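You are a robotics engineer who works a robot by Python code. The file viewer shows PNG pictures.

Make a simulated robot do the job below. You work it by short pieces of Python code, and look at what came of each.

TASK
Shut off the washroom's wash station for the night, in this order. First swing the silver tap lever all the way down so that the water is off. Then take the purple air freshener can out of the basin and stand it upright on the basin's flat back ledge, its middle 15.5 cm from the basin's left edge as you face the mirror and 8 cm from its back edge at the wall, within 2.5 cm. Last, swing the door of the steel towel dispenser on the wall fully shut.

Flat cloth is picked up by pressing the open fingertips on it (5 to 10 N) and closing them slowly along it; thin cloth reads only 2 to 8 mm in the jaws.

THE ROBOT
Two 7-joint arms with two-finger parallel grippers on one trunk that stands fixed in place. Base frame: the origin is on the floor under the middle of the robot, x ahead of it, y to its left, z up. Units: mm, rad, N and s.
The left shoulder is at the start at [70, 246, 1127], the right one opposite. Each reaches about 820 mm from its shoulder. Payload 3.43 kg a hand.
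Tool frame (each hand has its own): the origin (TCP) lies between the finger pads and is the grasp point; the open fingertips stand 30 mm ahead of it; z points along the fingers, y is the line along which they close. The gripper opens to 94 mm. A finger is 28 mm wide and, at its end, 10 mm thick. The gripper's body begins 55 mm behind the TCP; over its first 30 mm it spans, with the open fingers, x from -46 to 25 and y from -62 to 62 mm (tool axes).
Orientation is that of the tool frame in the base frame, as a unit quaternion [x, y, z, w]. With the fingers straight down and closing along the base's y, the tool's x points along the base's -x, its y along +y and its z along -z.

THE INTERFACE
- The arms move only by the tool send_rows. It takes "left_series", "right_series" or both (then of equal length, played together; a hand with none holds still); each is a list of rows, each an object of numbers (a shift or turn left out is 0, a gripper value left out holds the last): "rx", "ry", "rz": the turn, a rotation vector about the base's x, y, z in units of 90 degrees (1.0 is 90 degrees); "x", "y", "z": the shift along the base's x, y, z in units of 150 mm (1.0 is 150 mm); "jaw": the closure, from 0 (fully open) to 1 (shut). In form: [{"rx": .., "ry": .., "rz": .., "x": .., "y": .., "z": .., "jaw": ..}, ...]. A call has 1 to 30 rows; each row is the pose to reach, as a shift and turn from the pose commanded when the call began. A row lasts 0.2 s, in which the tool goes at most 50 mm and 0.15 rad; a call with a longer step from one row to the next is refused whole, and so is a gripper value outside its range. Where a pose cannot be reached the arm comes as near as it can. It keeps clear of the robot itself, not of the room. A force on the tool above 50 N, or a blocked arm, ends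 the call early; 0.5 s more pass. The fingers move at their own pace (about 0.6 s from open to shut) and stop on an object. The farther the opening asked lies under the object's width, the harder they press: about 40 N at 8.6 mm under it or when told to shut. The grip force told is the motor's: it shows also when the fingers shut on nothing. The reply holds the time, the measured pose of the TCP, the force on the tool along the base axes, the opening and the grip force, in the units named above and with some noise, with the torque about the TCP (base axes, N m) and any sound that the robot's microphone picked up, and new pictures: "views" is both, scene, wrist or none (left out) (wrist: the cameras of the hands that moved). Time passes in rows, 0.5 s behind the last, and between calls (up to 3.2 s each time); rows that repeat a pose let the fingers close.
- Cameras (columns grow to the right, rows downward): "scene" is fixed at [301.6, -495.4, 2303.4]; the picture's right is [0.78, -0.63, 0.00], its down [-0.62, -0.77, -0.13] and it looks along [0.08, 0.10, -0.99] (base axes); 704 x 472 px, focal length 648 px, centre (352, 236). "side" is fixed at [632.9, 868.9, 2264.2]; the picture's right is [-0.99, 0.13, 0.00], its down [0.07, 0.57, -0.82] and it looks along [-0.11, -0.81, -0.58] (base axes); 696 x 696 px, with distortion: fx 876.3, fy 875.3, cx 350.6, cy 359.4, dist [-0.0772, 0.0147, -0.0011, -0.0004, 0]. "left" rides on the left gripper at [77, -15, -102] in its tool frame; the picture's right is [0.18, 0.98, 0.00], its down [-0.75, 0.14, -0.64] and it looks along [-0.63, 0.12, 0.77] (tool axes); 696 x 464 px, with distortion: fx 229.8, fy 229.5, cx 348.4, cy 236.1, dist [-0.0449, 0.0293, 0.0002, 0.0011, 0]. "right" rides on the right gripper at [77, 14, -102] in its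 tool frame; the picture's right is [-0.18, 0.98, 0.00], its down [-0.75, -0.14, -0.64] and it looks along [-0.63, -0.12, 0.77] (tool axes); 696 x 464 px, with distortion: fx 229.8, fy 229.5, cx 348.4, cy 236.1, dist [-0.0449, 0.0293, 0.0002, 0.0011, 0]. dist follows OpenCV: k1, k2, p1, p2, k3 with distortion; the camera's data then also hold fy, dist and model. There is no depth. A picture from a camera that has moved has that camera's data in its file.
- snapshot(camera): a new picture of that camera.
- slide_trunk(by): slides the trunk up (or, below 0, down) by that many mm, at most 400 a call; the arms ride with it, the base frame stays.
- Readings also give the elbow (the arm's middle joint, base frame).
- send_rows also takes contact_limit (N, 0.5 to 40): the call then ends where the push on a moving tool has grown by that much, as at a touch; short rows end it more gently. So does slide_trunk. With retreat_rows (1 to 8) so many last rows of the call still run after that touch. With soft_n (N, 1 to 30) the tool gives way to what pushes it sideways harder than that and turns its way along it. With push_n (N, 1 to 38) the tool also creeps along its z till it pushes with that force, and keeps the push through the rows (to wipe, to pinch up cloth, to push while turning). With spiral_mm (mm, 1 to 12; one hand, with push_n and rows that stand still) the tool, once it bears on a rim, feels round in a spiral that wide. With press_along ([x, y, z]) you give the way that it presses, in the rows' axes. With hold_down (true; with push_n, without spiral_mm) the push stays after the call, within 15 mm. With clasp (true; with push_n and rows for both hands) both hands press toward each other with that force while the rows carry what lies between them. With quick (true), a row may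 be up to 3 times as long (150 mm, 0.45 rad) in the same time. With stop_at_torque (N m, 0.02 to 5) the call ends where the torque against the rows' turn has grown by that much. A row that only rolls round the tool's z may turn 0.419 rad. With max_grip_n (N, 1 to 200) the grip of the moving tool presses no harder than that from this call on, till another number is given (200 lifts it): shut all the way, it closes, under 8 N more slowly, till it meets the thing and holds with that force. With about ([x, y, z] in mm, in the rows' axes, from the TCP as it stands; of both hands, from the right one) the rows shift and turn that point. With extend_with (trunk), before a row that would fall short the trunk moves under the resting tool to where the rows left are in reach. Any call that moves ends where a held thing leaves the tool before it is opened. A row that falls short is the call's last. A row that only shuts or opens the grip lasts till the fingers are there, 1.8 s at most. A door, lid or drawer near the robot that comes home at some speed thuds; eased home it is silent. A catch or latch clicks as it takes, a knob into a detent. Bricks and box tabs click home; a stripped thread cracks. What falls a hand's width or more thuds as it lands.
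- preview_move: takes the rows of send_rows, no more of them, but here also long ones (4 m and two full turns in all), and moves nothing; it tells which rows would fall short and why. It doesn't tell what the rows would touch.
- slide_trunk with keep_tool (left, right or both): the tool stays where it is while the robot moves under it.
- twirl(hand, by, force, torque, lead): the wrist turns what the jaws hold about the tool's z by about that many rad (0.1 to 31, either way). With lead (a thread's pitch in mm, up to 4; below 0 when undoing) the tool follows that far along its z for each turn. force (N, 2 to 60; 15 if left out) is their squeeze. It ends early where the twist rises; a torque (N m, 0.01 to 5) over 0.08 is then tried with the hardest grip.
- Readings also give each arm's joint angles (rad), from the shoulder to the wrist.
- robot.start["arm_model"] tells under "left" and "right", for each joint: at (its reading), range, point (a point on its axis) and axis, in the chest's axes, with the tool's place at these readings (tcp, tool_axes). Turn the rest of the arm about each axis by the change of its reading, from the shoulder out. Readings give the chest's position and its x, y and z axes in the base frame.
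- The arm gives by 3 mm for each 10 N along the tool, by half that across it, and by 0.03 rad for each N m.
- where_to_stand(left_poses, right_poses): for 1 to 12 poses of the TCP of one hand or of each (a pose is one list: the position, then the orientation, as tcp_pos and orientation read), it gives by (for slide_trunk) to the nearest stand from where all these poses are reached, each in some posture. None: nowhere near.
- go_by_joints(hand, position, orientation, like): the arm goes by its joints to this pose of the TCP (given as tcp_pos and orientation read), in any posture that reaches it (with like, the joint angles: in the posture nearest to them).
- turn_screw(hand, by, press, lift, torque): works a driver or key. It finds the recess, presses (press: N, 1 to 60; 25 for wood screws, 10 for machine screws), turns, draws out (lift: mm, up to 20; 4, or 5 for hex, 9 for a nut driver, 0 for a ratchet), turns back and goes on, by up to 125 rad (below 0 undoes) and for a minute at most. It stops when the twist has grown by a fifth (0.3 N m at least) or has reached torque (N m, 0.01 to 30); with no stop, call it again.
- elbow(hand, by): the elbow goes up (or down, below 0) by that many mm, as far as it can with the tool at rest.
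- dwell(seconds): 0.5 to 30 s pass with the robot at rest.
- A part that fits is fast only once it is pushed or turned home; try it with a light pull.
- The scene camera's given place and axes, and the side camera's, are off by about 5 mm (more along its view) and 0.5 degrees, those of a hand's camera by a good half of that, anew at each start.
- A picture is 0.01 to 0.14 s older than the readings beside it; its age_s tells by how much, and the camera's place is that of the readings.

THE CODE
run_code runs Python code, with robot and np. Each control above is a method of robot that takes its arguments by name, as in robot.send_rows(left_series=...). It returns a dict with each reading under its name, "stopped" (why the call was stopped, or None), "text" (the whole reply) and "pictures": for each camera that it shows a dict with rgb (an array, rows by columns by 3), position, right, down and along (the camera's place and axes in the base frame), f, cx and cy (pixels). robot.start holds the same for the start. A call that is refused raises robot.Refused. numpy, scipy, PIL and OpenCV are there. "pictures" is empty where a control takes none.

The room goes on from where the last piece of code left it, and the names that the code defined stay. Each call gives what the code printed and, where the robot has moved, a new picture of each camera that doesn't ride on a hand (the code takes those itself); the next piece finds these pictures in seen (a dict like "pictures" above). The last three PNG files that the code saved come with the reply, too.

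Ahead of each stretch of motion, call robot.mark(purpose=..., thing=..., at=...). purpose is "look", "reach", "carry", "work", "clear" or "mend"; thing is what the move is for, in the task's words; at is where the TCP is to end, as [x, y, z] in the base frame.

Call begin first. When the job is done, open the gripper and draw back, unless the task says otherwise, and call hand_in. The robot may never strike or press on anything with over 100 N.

Request:
begin()

```text
The code runs in /workdir/runs/start0.
clock: 0.0
left_tcp_pos: [519.5, 247.2, 1341.5]
left_orientation: [0.0, 1.0, 0.0, 0.0]
left_ft_force: [0.0, -0.2, -0.2]
left_ft_torque: [0.02, 0.0, 0.0]
left_width: 94.0
left_grasp_force: 0.1
left_joint angles: [2.683, 0.122, 0.298, 0.737, 0.812, -2.608, 1.185]
left_elbow: [221.5, 273.3, 1372.3]
right_tcp_pos: [624.4, -246.6, 1218.5]
right_orientation: [0.0, 1.0, -0.001, 0.0]
right_ft_force: [-0.6, 0.0, 0.4]
right_ft_torque: [0.02, -0.01, 0.02]
right_width: 94.2
right_grasp_force: 0.1
right_joint angles: [2.278, 0.037, 0.152, 0.445, 0.712, -2.325, 0.892]
right_elbow: [308.3, -252.4, 1292.9]
trunk travel left (down, up): [-707.0, 133.0]
chest position: [-0.1, 0.5, 1126.6]
chest axes: [[1.0, 0.0, -0.0002], [0.0, 1.0, 0.0], [0.0002, 0.0, 1.0]]
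at 0 s; pictures: scene, side
```

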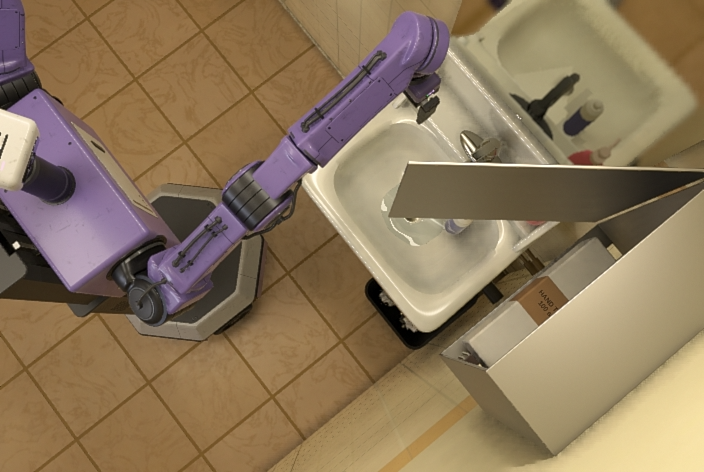

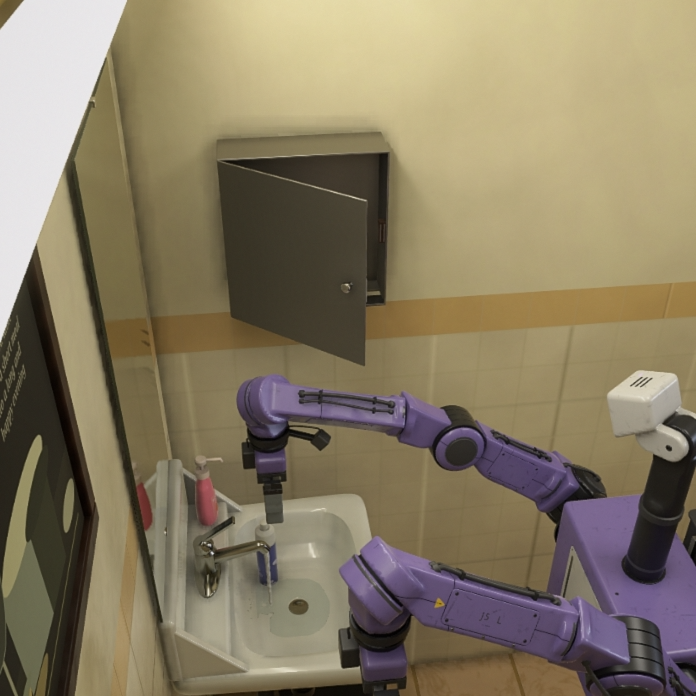

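```python
import numpy as np, cv2
from PIL import Image
print(robot.start.keys())
print(robot.start['arm_model'])
P={}
for c in ['scene','side','left','right']:
    r=robot.snapshot(camera=c)
    p=r['pictures'][c]; P[c]=p
    print(c,{k:v for k,v in p.items() if k!='rgb'})
def save(p,name,box=None,s=2):
    im=Image.fromarray(p['rgb'])
    if box: im=im.crop(box)
    im=im.resize((int(im.width*s),int(im.height*s)),Image.LANCZOS); im.save(name)
save(P['left'],'l.png');save(P['right'],'r.png');save(P['scene'],'s.png',(280,0,704,472),3)
```

```text
dict_keys(['stopped', 'text', 'clock', 'left_tcp_pos', 'left_orientation', 'left_ft_force', 'left_ft_torque', 'left_width', 'left_grasp_force', 'left_joint angles', 'left_elbow', 'right_tcp_pos', 'right_orientation', 'right_ft_force', 'right_ft_torque', 'right_width', 'right_grasp_force', 'right_joint angles', 'right_elbow', 'trunk travel left (down, up)', 'chest position', 'chest axes', 'pictures', 'arm_model'])
{'left': {'at': [2.6817, 0.122, 0.29828, 0.73583, 0.81158, -2.6077, 1.1856], 'range': [[-1.15192, 2.96706], [-0.40143, 2.56563], [-2.56563, 2.56563], [0.03491, 2.51327], [-2.86234, 2.86234], [-2.86234, 2.86234], [-3.00197, 3.00197]], 'point': [[69.8, 177.1, 0.1], [69.8, 246.3, 0.1], [108.1, 256.8, 77.3], [223.2, 272.9, 246.0], [310.4, 270.4, 314.8], [517.8, 246.4, 404.9], [517.9, 246.4, 349.9]], 'axis': [[0.0, -1.0, 0.0], [-0.8962, 0.0, 0.4436], [-0.4403, -0.1217, -0.8895], [0.2117, 0.9488, -0.2346], [-0.912, 0.1055, -0.3963], [-0.803, -0.3256, 0.4992], [-0.0011, -0.0002, 1.0]], 'slides': [False, False, False, False, False, False, False], 'tcp': [518.0, 246.4, 214.9], 'tool_axes': [[-1.0, -0.0002, -0.0011], [-0.0002, 1.0, 0.0002], [0.0011, 0.0002, -1.0]]}, 'right': {'at': [2.27765, 0.03735, 0.15237, 0.44506, 0.71279, -2.3253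, 0.89134], 'range': [[-1.15192, 2.96706], [-0.40143, 2.56563], [-2.56563, 2.56563], [0.03491, 2.51327], [-2.86234, 2.86234], [-2.86234, 2.86234], [-3.00197, 3.00197]], 'point': [[69.8, -177.1, 0.1], [69.8, -246.3, 0.1], [135.8, -249.5, 56.5], [309.0, -252.6, 165.9], [404.5, -253.7, 222.4], [623.8, -246.5, 282.5], [623.8, -246.5, 227.5]], 'axis': [[0.0, -1.0, 0.0], [0.6496, 0.0, -0.7603], [0.7597, -0.0373, 0.6492], [-0.0706, 0.9877, 0.1394], [0.964, 0.0316, 0.264], [0.6736, -0.5446, -0.4997], [0.0006, -0.0001, -1.0]], 'slides': [False, False, False, False, False, False, False], 'tcp': [623.9, -246.6, 92.5], 'tool_axes': [[-1.0, 0.0006, -0.0006], [0.0006, 1.0, -0.0001], [0.0006, -0.0001, -1.0]]}}
scene {'position': array([ 301.6, -495.4, 2303.4]), 'right': array([ 0.7794, -0.6266,  0.    ]), 'down': array([-0.621 , -0.7724, -0.1333]), 'along': array([ 0.0835,  0.1039, -0.9911]), 'f': 648.4, 'cx': 352.0, 'cy': 236.0, 'age_s': 0.028}
side {'position': array([ 632.9,  868.9, 2264.2]), 'right': array([-0.9916,  0.129 ,  0.    ]), 'down': array([ 0.0742,  0.5703, -0.8181]), 'along': array([-0.1055, -0.8113, -0.5751]), 'f': 876.3, 'cx': 350.6, 'cy': 359.4, 'fy': 875.3, 'dist': array([-0.0772,  0.0147, -0.0011, -0.0004,  0.    ]), 'model': 'radial', 'age_s': 0.02}
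left {'position': array([ 442.1,  233. , 1444.1]), 'right': array([-1.847e-01,  9.828e-01,  1.000e-04]), 'down': array([0.7529, 0.1414, 0.6428]), 'along': array([ 0.6317,  0.1188, -0.7661]), 'f': 229.8, 'cx': 348.4, 'cy': 236.1, 'fy': 229.5, 'dist': array([-0.0449,  0.0293,  0.0002,  0.0011,  0.    ]), 'model': 'radial', 'age_s': 0.045}
right {'position': array([ 548.1, -233.1, 1320.5]), 'right': array([1.851e-01, 9.827e-01, 7.000e-04]), 'down': array([ 0.7541, -0.1424,  0.6412]), 'along': array([ 0.6303, -0.1181, -0.7673]), 'f': 229.8, 'cx': 348.4, 'cy': 236.1, 'fy': 229.5, 'dist': array([-0.0449,  0.0293,  0.0002,  0.0011,  0.    ]), 'model': 'radial', 'age_s': 0.033}
at 0 s; pictures: l.png, r.png, s.png
```

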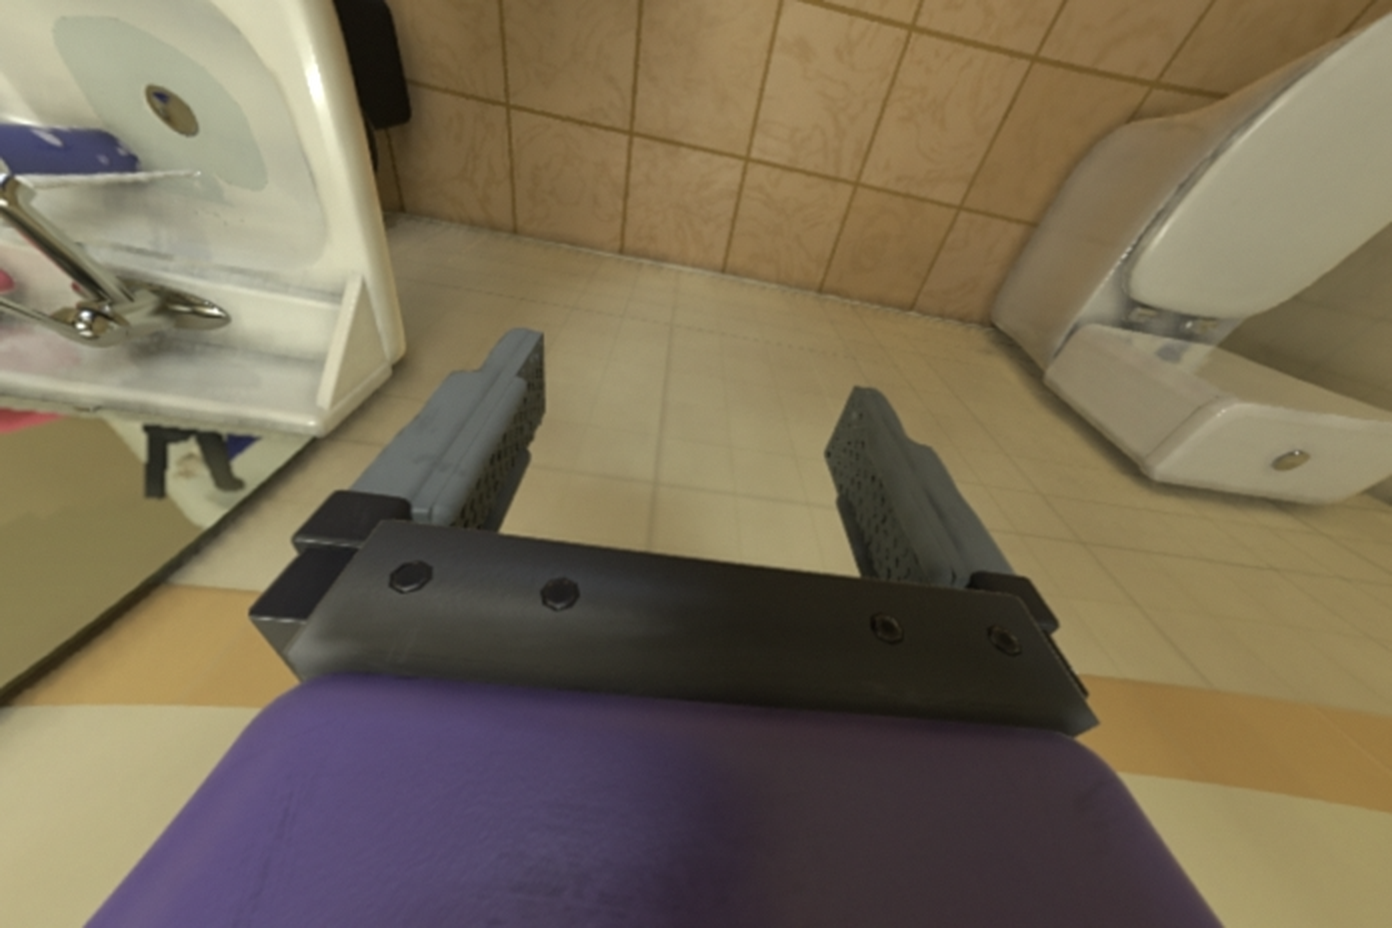

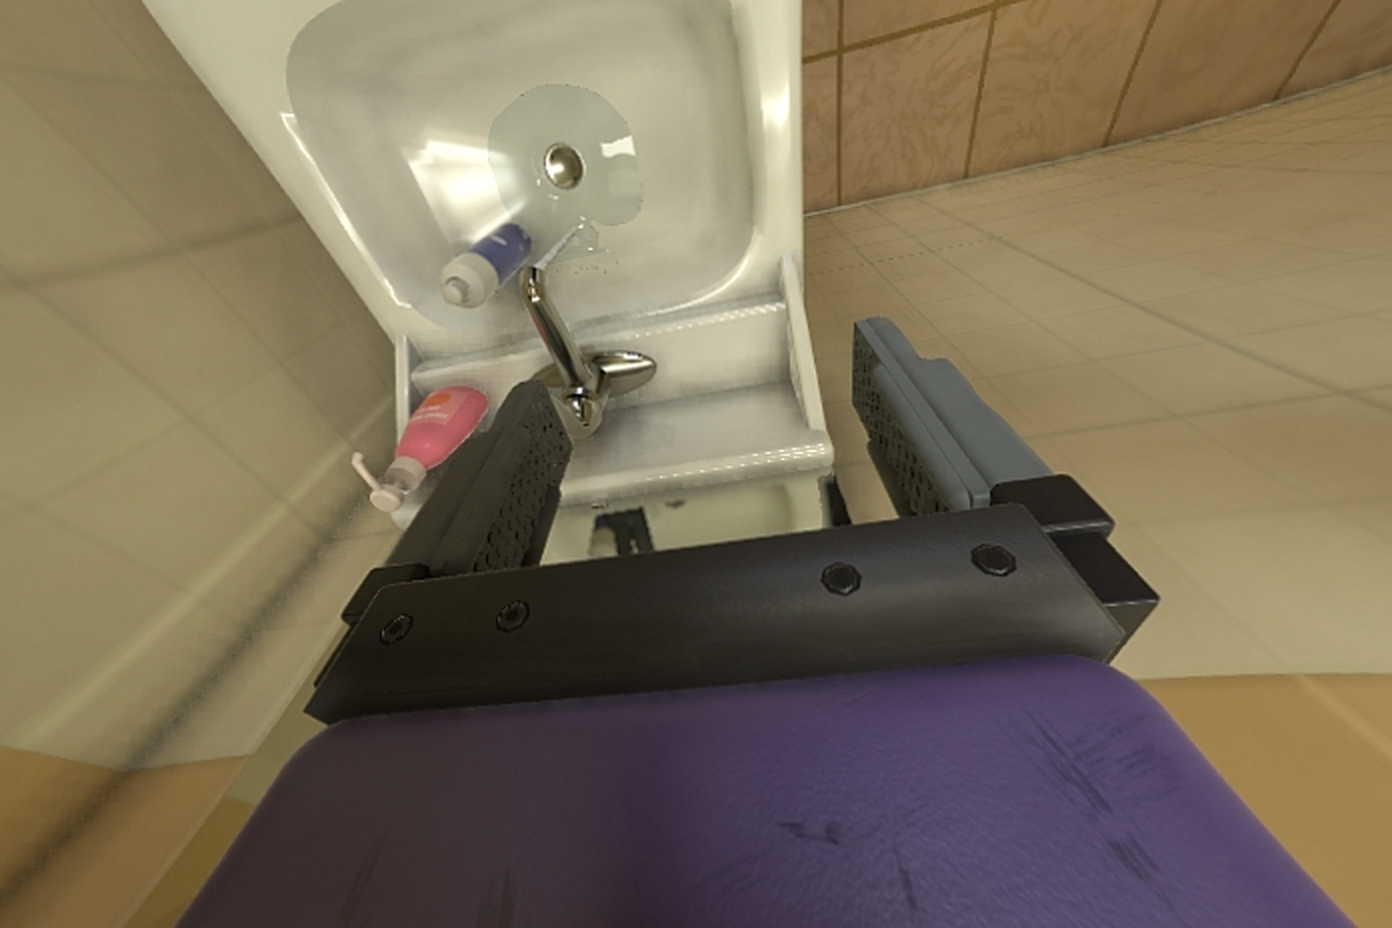

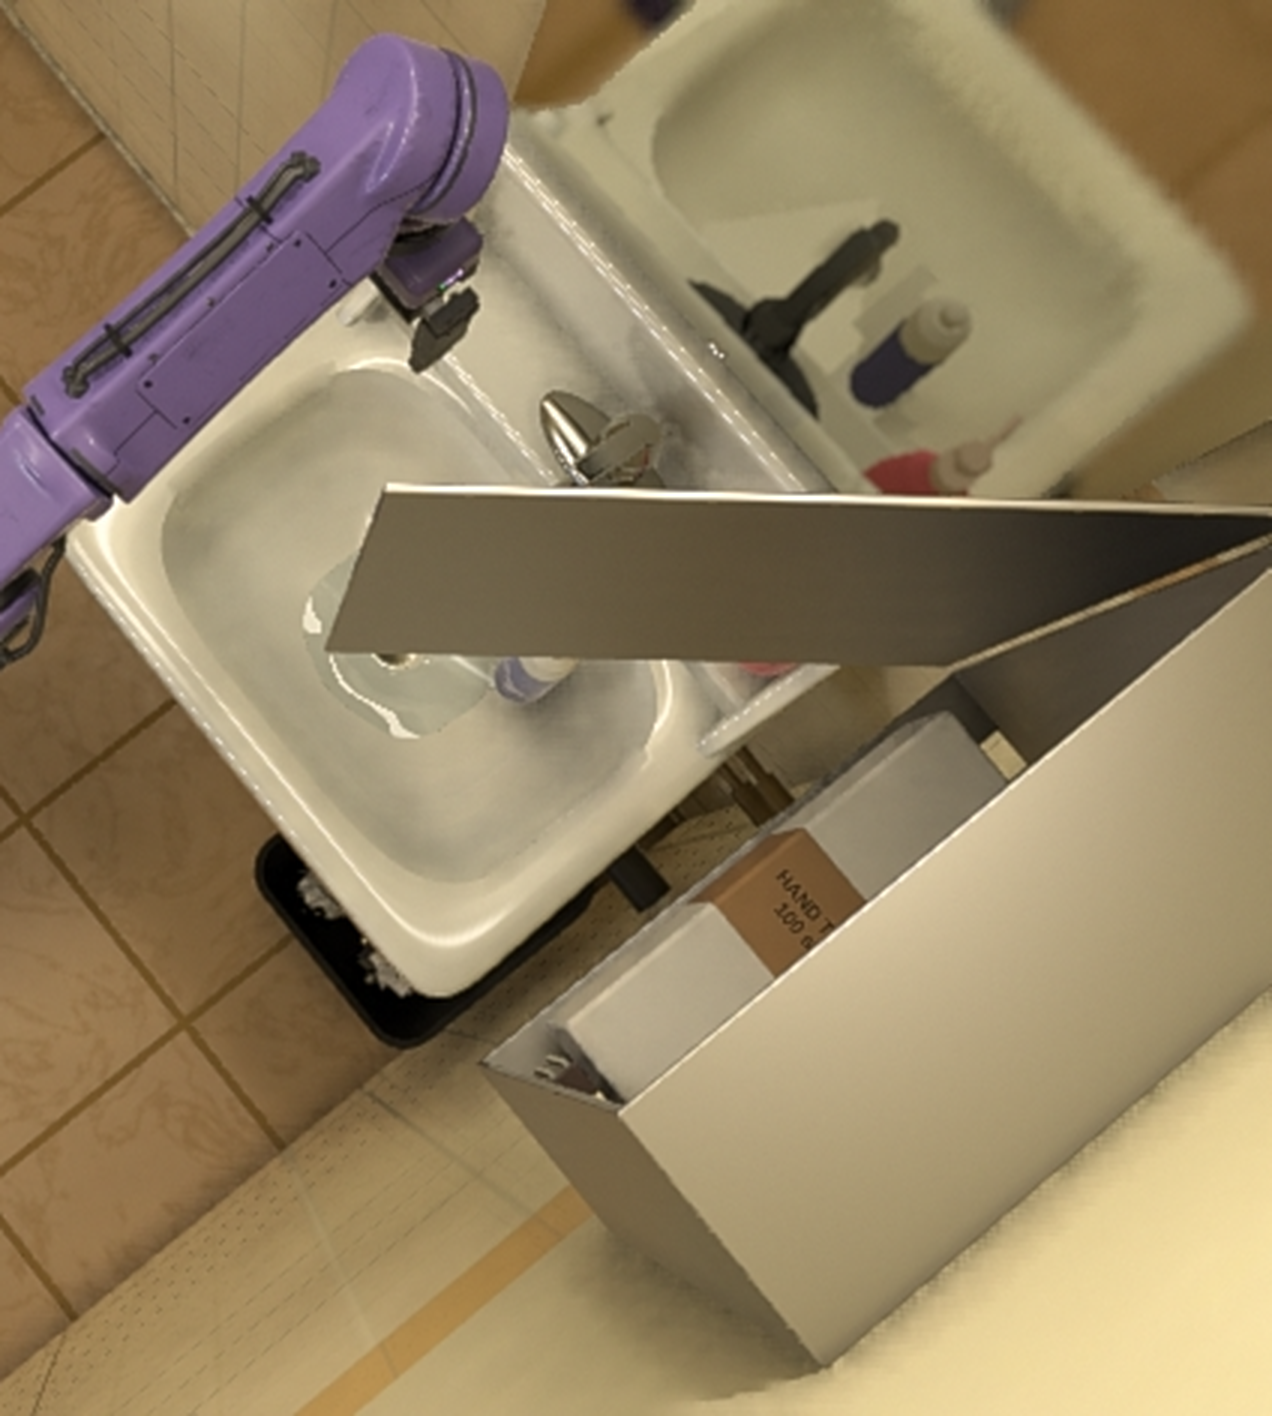

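```python
from PIL import ImageDraw
def gsave(p,name,box,s,step=20,pts=None):
    im=Image.fromarray(p['rgb']).crop(box)
    im=im.resize((int(im.width*s),int(im.height*s)),Image.BICUBIC)
    d=ImageDraw.Draw(im)
    for x in range((box[0]//step+1)*step,box[2],step):
        X=(x+.5-box[0])*s; d.line([(X,0),(X,8)],fill=(0,255,255)); d.text((X+2,8),str(x),fill=(0,255,255))
        for y in range((box[1]//step+1)*step,box[3],step):
            Y=(y+.5-box[1])*s; d.ellipse([X-1,Y-1,X+1,Y+1],fill=(0,255,255))
    for y in range((box[1]//step+1)*step,box[3],step):
        Y=(y+.5-box[1])*s; d.line([(0,Y),(8,Y)],fill=(0,255,255)); d.text((10,Y-4),str(y),fill=(0,255,255))
    if pts is not None:
        for q in pts:
            u,v=proj(p,q); X=(u+.5-box[0])*s;Y=(v+.5-box[1])*s
            d.ellipse([X-2,Y-2,X+2,Y+2],fill=(255,0,0))
    im.save(name)
def KD(p):
    return np.array([[p['f'],0,p['cx']],[0,p.get('fy',p['f']),p['cy']],[0,0,1.]]), np.array(p.get('dist',np.zeros(5)),float)
def Rm(p): return np.array([p['right'],p['down'],p['along']])
def ray(p,uv):
    K,D=KD(p)
    n=cv2.undistortPointsIter(np.array([[uv]],float),K,D,None,None,(3,100,1e-9))[0,0]
    d=Rm(p).T@np.array([n[0],n[1],1]); return np.array(p['position'],float),d/np.linalg.norm(d)
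def proj(p,X):
    K,D=KD(p); c=Rm(p)@(np.array(X,float)-p['position'])
    return cv2.projectPoints(c.reshape(1,3),np.zeros(3),np.zeros(3),K,D)[0].ravel()
def tri(*obs):
    A=np.zeros((3,3));b=np.zeros(3);rs=[ray(p,uv) for p,uv in obs]
    for o,d in rs:
        M=np.eye(3)-np.outer(d,d);A+=M;b+=M@o
    X=np.linalg.solve(A,b)
    return X.round(1),[round(float(np.linalg.norm(np.cross(X-o,d))),1) for o,d in rs]
def onp(p,uv,ax,val):
    o,d=ray(p,uv); return (o+d*(val-o[ax])/d[ax]).round(1)
gsave(P['side'],'a.png',(140,440,390,696),5)
gsave(P['right'],'b.png',(160,60,440,290),5)
gsave(P['left'],'c.png',(0,0,240,260),5)
```

```text
at 0 s; pictures: a.png, b.png, c.png
```

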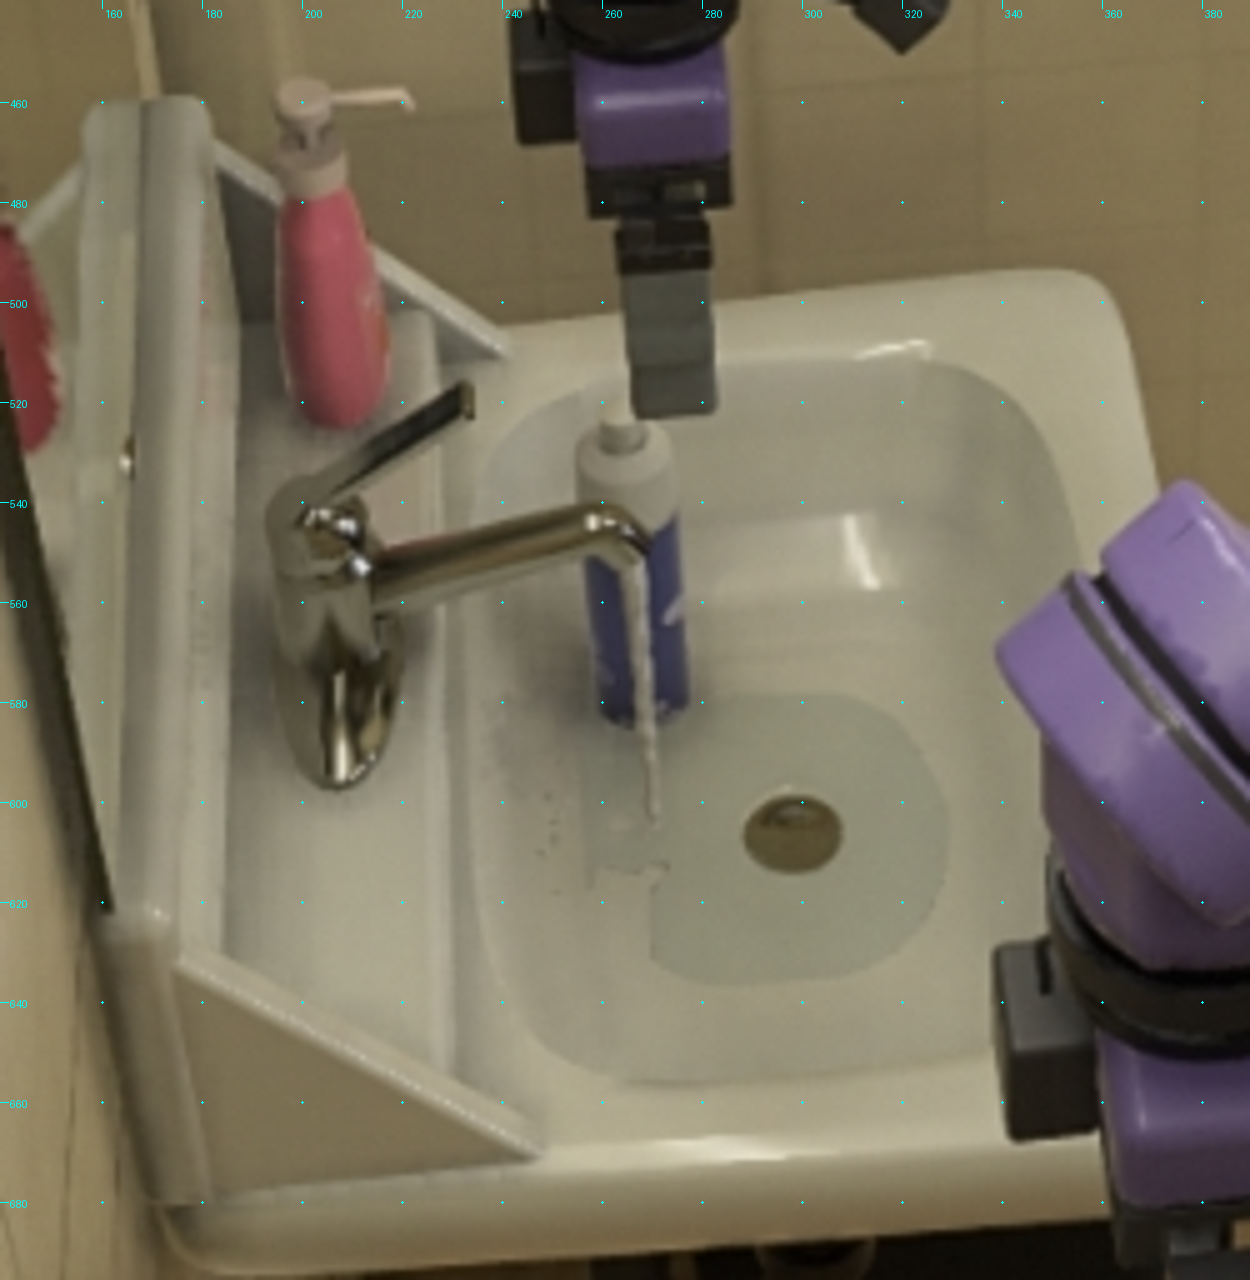

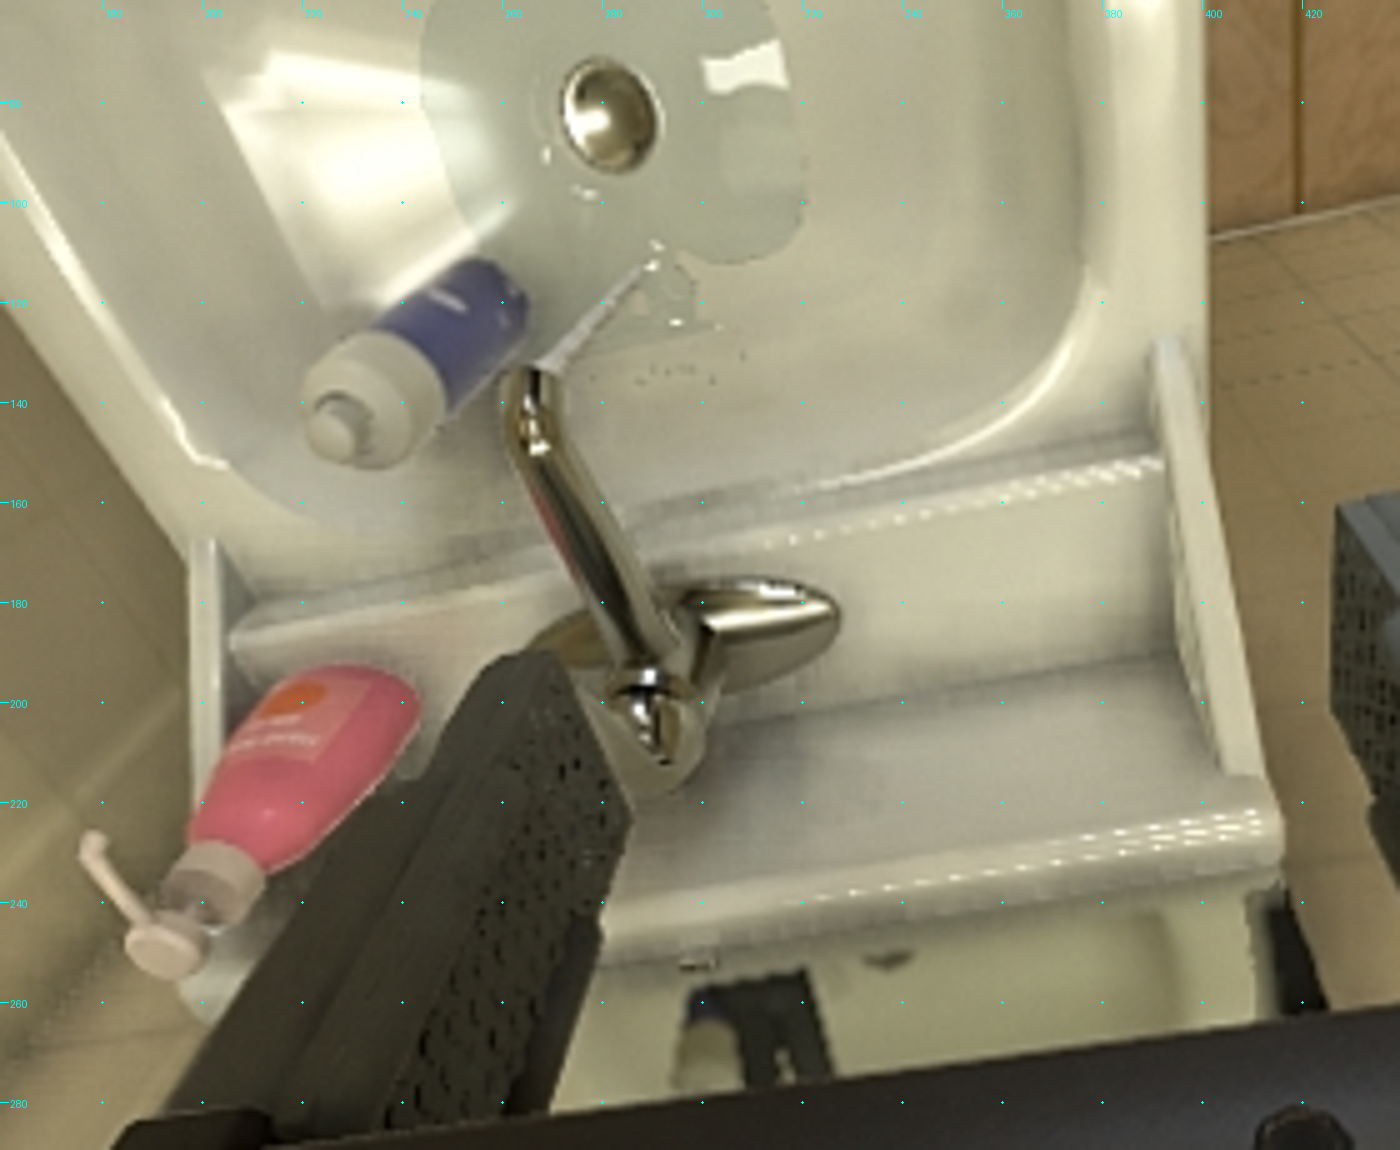

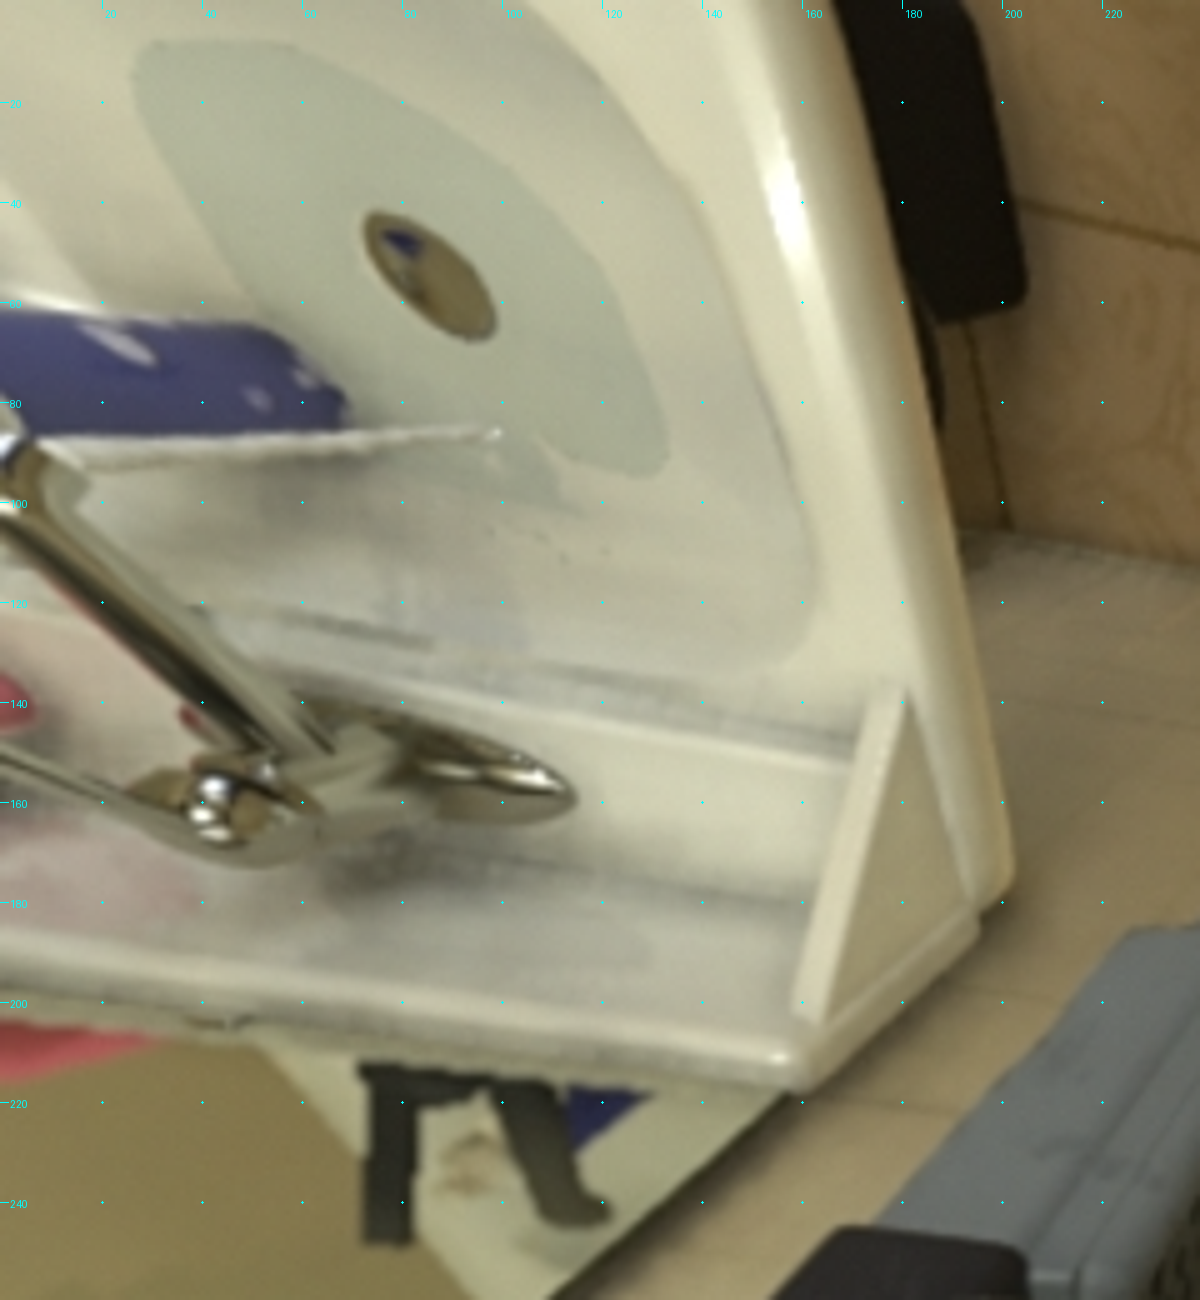

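```python
S,C,L,R=P['side'],P['scene'],P['left'],P['right']
print('drain',tri((S,(298,606)),(R,(281.5,82.5)),(L,(85.5,54.5))))
print('can top',tri((S,(264,523)),(R,(225.5,146.5))))
print('base left tip',tri((S,(207.5,597)),(R,(327.5,182.5)),(L,(114.5,159.5))))
print('gusset front L',tri((S,(247,669)),(R,(393.5,127.5)),(L,(177.5,137.5))))
print('gusset front R',tri((S,(241,510)),(R,(200.5,167.5)),(C,(280+703/3,752/3))))
print('gusset top L',tri((S,(176,631)),(R,(407.5,214)),(L,(161,202))))
print('back top corner L',tri((S,(161,623)),(R,(415,235)),(L,(160,217))))
print('soap top',tri((S,(200.5,458.5)),(R,(192,250))))
print('cap',tri((S,(203,543)),(R,(289,207)),(L,(44,163))))
print('spout bend',tri((S,(260,544)),(R,(266,146))))
print('mirror clip',tri((S,(165,531)),(R,(299,252)),(L,(44,204)),(C,(280+716/3,350/3))))
gsave(C,'a.png',(420,90,560,250),8,10)
gsave(S,'b.png',(180,500,290,610),11,10)
gsave(S,'c.png',(200,110,410,380),5,20)
```

```text
drain (array([ 583.4, -387.4,  725.5]), [3.8, 4.7, 3.3])
can top (array([ 645.6, -485.3,  888.1]), [0.1, 0.1])
base left tip (array([ 769.9, -319.1,  864.8]), [2.7, 4.5, 5.6])
gusset front L (array([ 696.2, -166.7,  827.2]), [4.5, 7.0, 6.9])
gusset front R (array([ 695.1, -601.7,  821.8]), [2.7, 4.0, 1.5])
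gusset top L (array([ 816.6, -168. ,  957.5]), [2.6, 2.9, 4.0])
back top corner L (array([ 840.1, -160.9,  990.5]), [0.9, 0.4, 1.1])
soap top (array([ 769. , -557.4, 1026.2]), [1.3, 1.3])
cap (array([ 769.6, -393.2,  941.1]), [1.8, 3.7, 3.0])
spout bend (array([ 655.2, -401.3,  912. ]), [1.9, 1.9])
mirror clip (array([ 838.7, -382.5,  998.8]), [3.3, 4.3, 3.7, 1.9])
at 0 s; pictures: a.png, b.png, c.png
```

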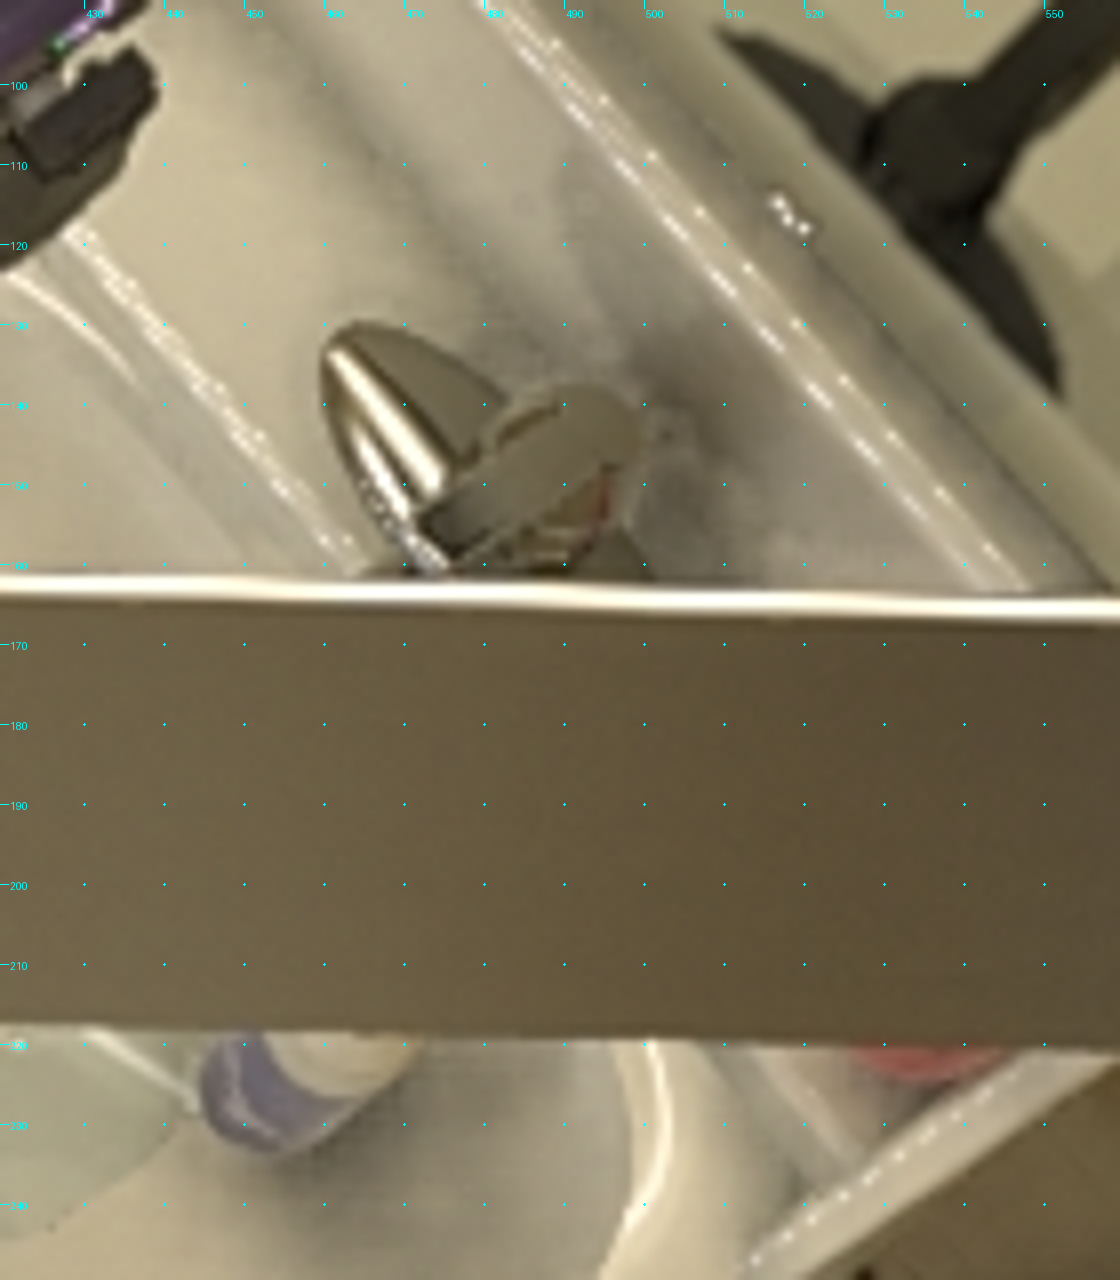

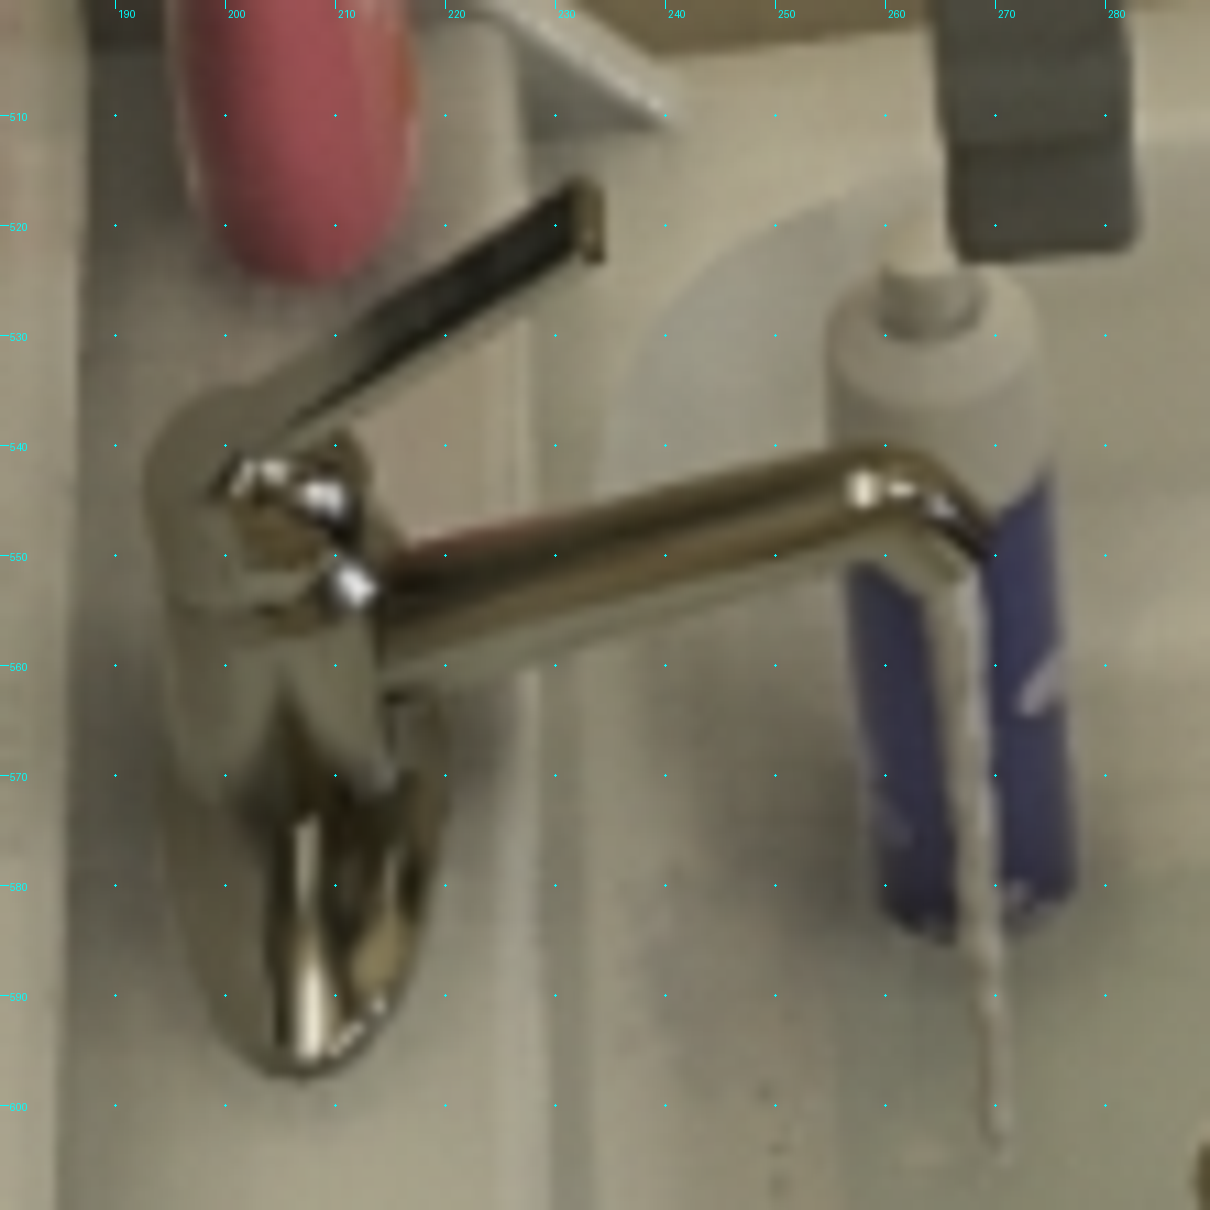

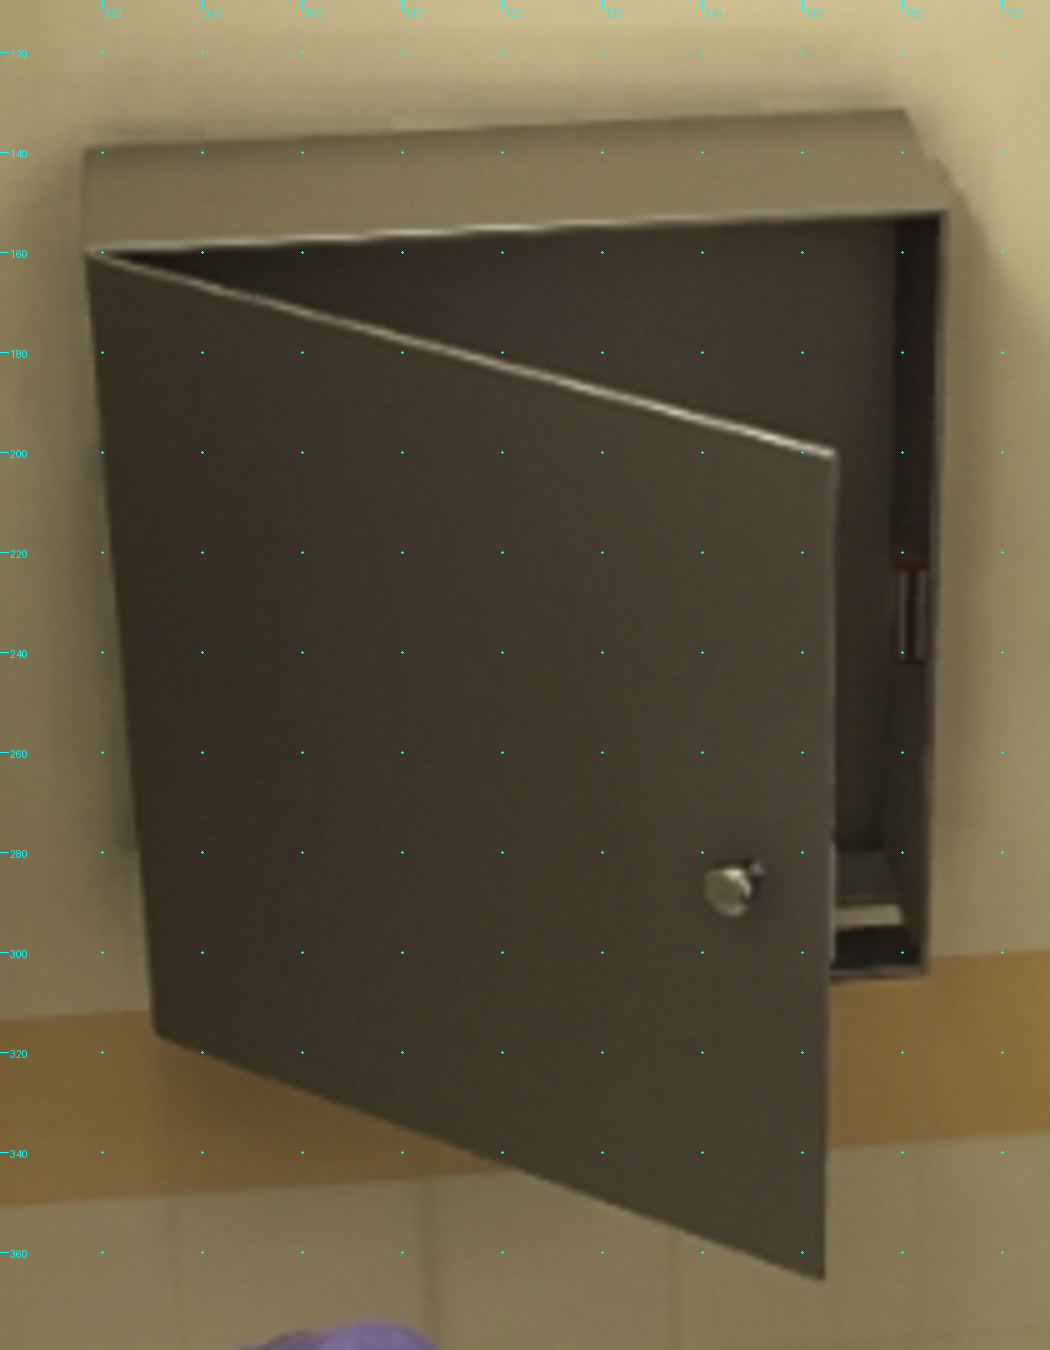

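```python
sc=lambda x,y:(280+(x+.5)/3-.5,(y+.5)/3-.5)
obs={
'drain':[('side',(298,606)),('right',(281.5,82.5)),('left',(85.5,54.5))],
'cantop':[('side',(263.5,521.5)),('right',(225.5,146.5))],
'baseL':[('side',(207.2,597.3)),('right',(327.5,182.5)),('left',(114.8,159.5)),('scene',(461.5,130.7))],
'gusFL':[('side',(247,669)),('right',(393.5,127.5)),('left',(177.5,137.5)),('scene',sc(342,318))],
'gusFR':[('side',(241,510)),('right',(200.5,167.5)),('scene',sc(703,752))],
'gusTL':[('side',(176,631)),('right',(407.5,214)),('left',(161,202))],
'soap':[('side',(200.5,458.5)),('right',(192,250))],
'clip':[('side',(165,531)),('right',(299,252)),('left',(44,204)),('scene',(518.3,116.3))],
'levertip':[('side',(232.7,519.2)),('scene',(473.7,156.5))],
'doorFT':[('side',(366.5,200.3)),('scene',sc(385,487))],
'doorFB':[('side',(364.3,365)),('scene',sc(326,650))],
'doorHB':[('side',(230.7,316)),('scene',sc(948,666))],
'boxFT':[('side',(389,151.8)),('scene',sc(621,1113))],
'boxFB':[('side',(385,304.3)),('scene',sc(482,1063))],
'boxWT':[('side',(380.5,131.5)),('scene',sc(822,1366))],
}
for k,v in obs.items(): print(k,tri(*[(P[c],uv) for c,uv in v]))
from scipy.optimize import least_squares
from scipy.spatial.transform import Rotation as Ro
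cams=['scene','side','left','right']
def adj(p,x):
    q=dict(p); Q=Ro.from_rotvec(x[3:]).as_matrix()
    q['position']=np.array(p['position'])+x[:3]
    for k in ['right','down','along']: q[k]=Q@p[k]
    return q
keys=list(obs)
X0=np.concatenate([np.zeros(24)]+[tri(*[(P[c],uv) for c,uv in obs[k]])[0] for k in keys])
def res(x):
    A={c:adj(P[c],x[6*i:6*i+6]) for i,c in enumerate(cams)}
    r=[]
    for i,c in enumerate(cams):
        s=1 if i<2 else .6
        r+=list(x[6*i:6*i+3]/(4*s))+list(x[6*i+3:6*i+6]/(0.007*s))
    for j,k in enumerate(keys):
        for c,uv in obs[k]: r+=list((proj(A[c],x[24+3*j:27+3*j])-uv)/0.8)
    return np.array(r)
o=least_squares(res,X0,x_scale='jac',loss='soft_l1')
print(o.x[:24].reshape(4,6).round(4),o.cost)
A={c:adj(P[c],o.x[6*i:6*i+6]) for i,c in enumerate(cams)}
for k,v in obs.items(): print(k,tri(*[(A[c],uv) for c,uv in v]))
```

```text
drain (array([ 583.4, -387.4,  725.5]), [3.8, 4.7, 3.3])
cantop (array([ 645.4, -482.4,  894.6]), [1.4, 1.4])
baseL (array([ 768.8, -315.4,  868.7]), [3.1, 6.5, 4.6, 2.8])
gusFL (array([ 695.5, -164.2,  830.9]), [5.0, 7.8, 6.4, 3.0])
gusFR (array([ 694.9, -600.6,  822.9]), [2.9, 4.2, 1.5])
gusTL (array([ 816.6, -168. ,  957.5]), [2.6, 2.9, 4.0])
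soap (array([ 769. , -557.4, 1026.2]), [1.3, 1.3])
clip (array([ 838.3, -381.9,  999.4]), [3.3, 4.7, 3.6, 2.2])
levertip (array([ 707.1, -387.4, 1006.8]), [1.4, 1.4])
doorFT (array([ 443.5, -405.5, 1669.9]), [2.0, 2.0])
doorFB (array([ 442.7, -405.8, 1346.1]), [0.5, 0.5])
doorHB (array([ 679.4, -606.3, 1344.8]), [0.7, 0.7])
boxFT (array([ 372.5, -611.6, 1666.5]), [1.9, 1.9])
boxFB (array([ 372.5, -610.2, 1344.9]), [1.5, 1.5])
boxWT (array([ 371.6, -710.9, 1667.8]), [1.3, 1.3])
[[-1.9949e+00 -2.1860e-01  4.2230e-01 -4.1000e-03 -1.0000e-04  1.3000e-03]
 [ 4.9200e-01 -2.0463e+00  3.4210e-01 -1.7000e-03  4.4000e-03  2.2000e-03]
 [-1.2340e+00  4.8940e-01 -7.0750e-01  7.0000e-04  3.7000e-03 -6.0000e-04]
 [ 2.0628e+00  2.5640e-01  4.1050e-01 -1.0000e-04 -2.4000e-03 -8.0000e-04]] 7.0659186132444125
drain (array([ 581.9, -387.4,  727.7]), [1.4, 0.4, 1.2])
cantop (array([ 643.4, -471.1,  913.6]), [0.6, 0.6])
baseL (array([ 767.9, -318.3,  867.2]), [0.8, 1.2, 1.8, 0.5])
gusFL (array([ 694.2, -166.9,  830. ]), [1.4, 2.4, 2.5, 0.2])
gusFR (array([ 694.8, -605.1,  822.6]), [0.4, 1.0, 0.6])
gusTL (array([ 814.3, -168.3,  959.9]), [0.3, 0.7, 0.8])
soap (array([ 766.3, -550.7, 1035.3]), [0.3, 0.3])
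clip (array([ 837.7, -384.6,  998.4]), [0.5, 0.5, 0.2, 0.6])
levertip (array([ 705. , -392.5, 1007.8]), [1.3, 1.3])
doorFT (array([ 442.6, -408.8, 1672.7]), [0.3, 0.3])
doorFB (array([ 441.1, -410.3, 1348.8]), [0.3, 0.3])
doorHB (array([ 678.3, -610.1, 1346.6]), [0.3, 0.3])
boxFT (array([ 372.1, -614.2, 1670.4]), [0.2, 0.2])
boxFB (array([ 371.4, -614.2, 1348.8]), [0.6, 0.6])
boxWT (array([ 371.4, -713.2, 1671.9]), [0.5, 0.5])
at 0 s; pictures: none, as the robot has not moved
```

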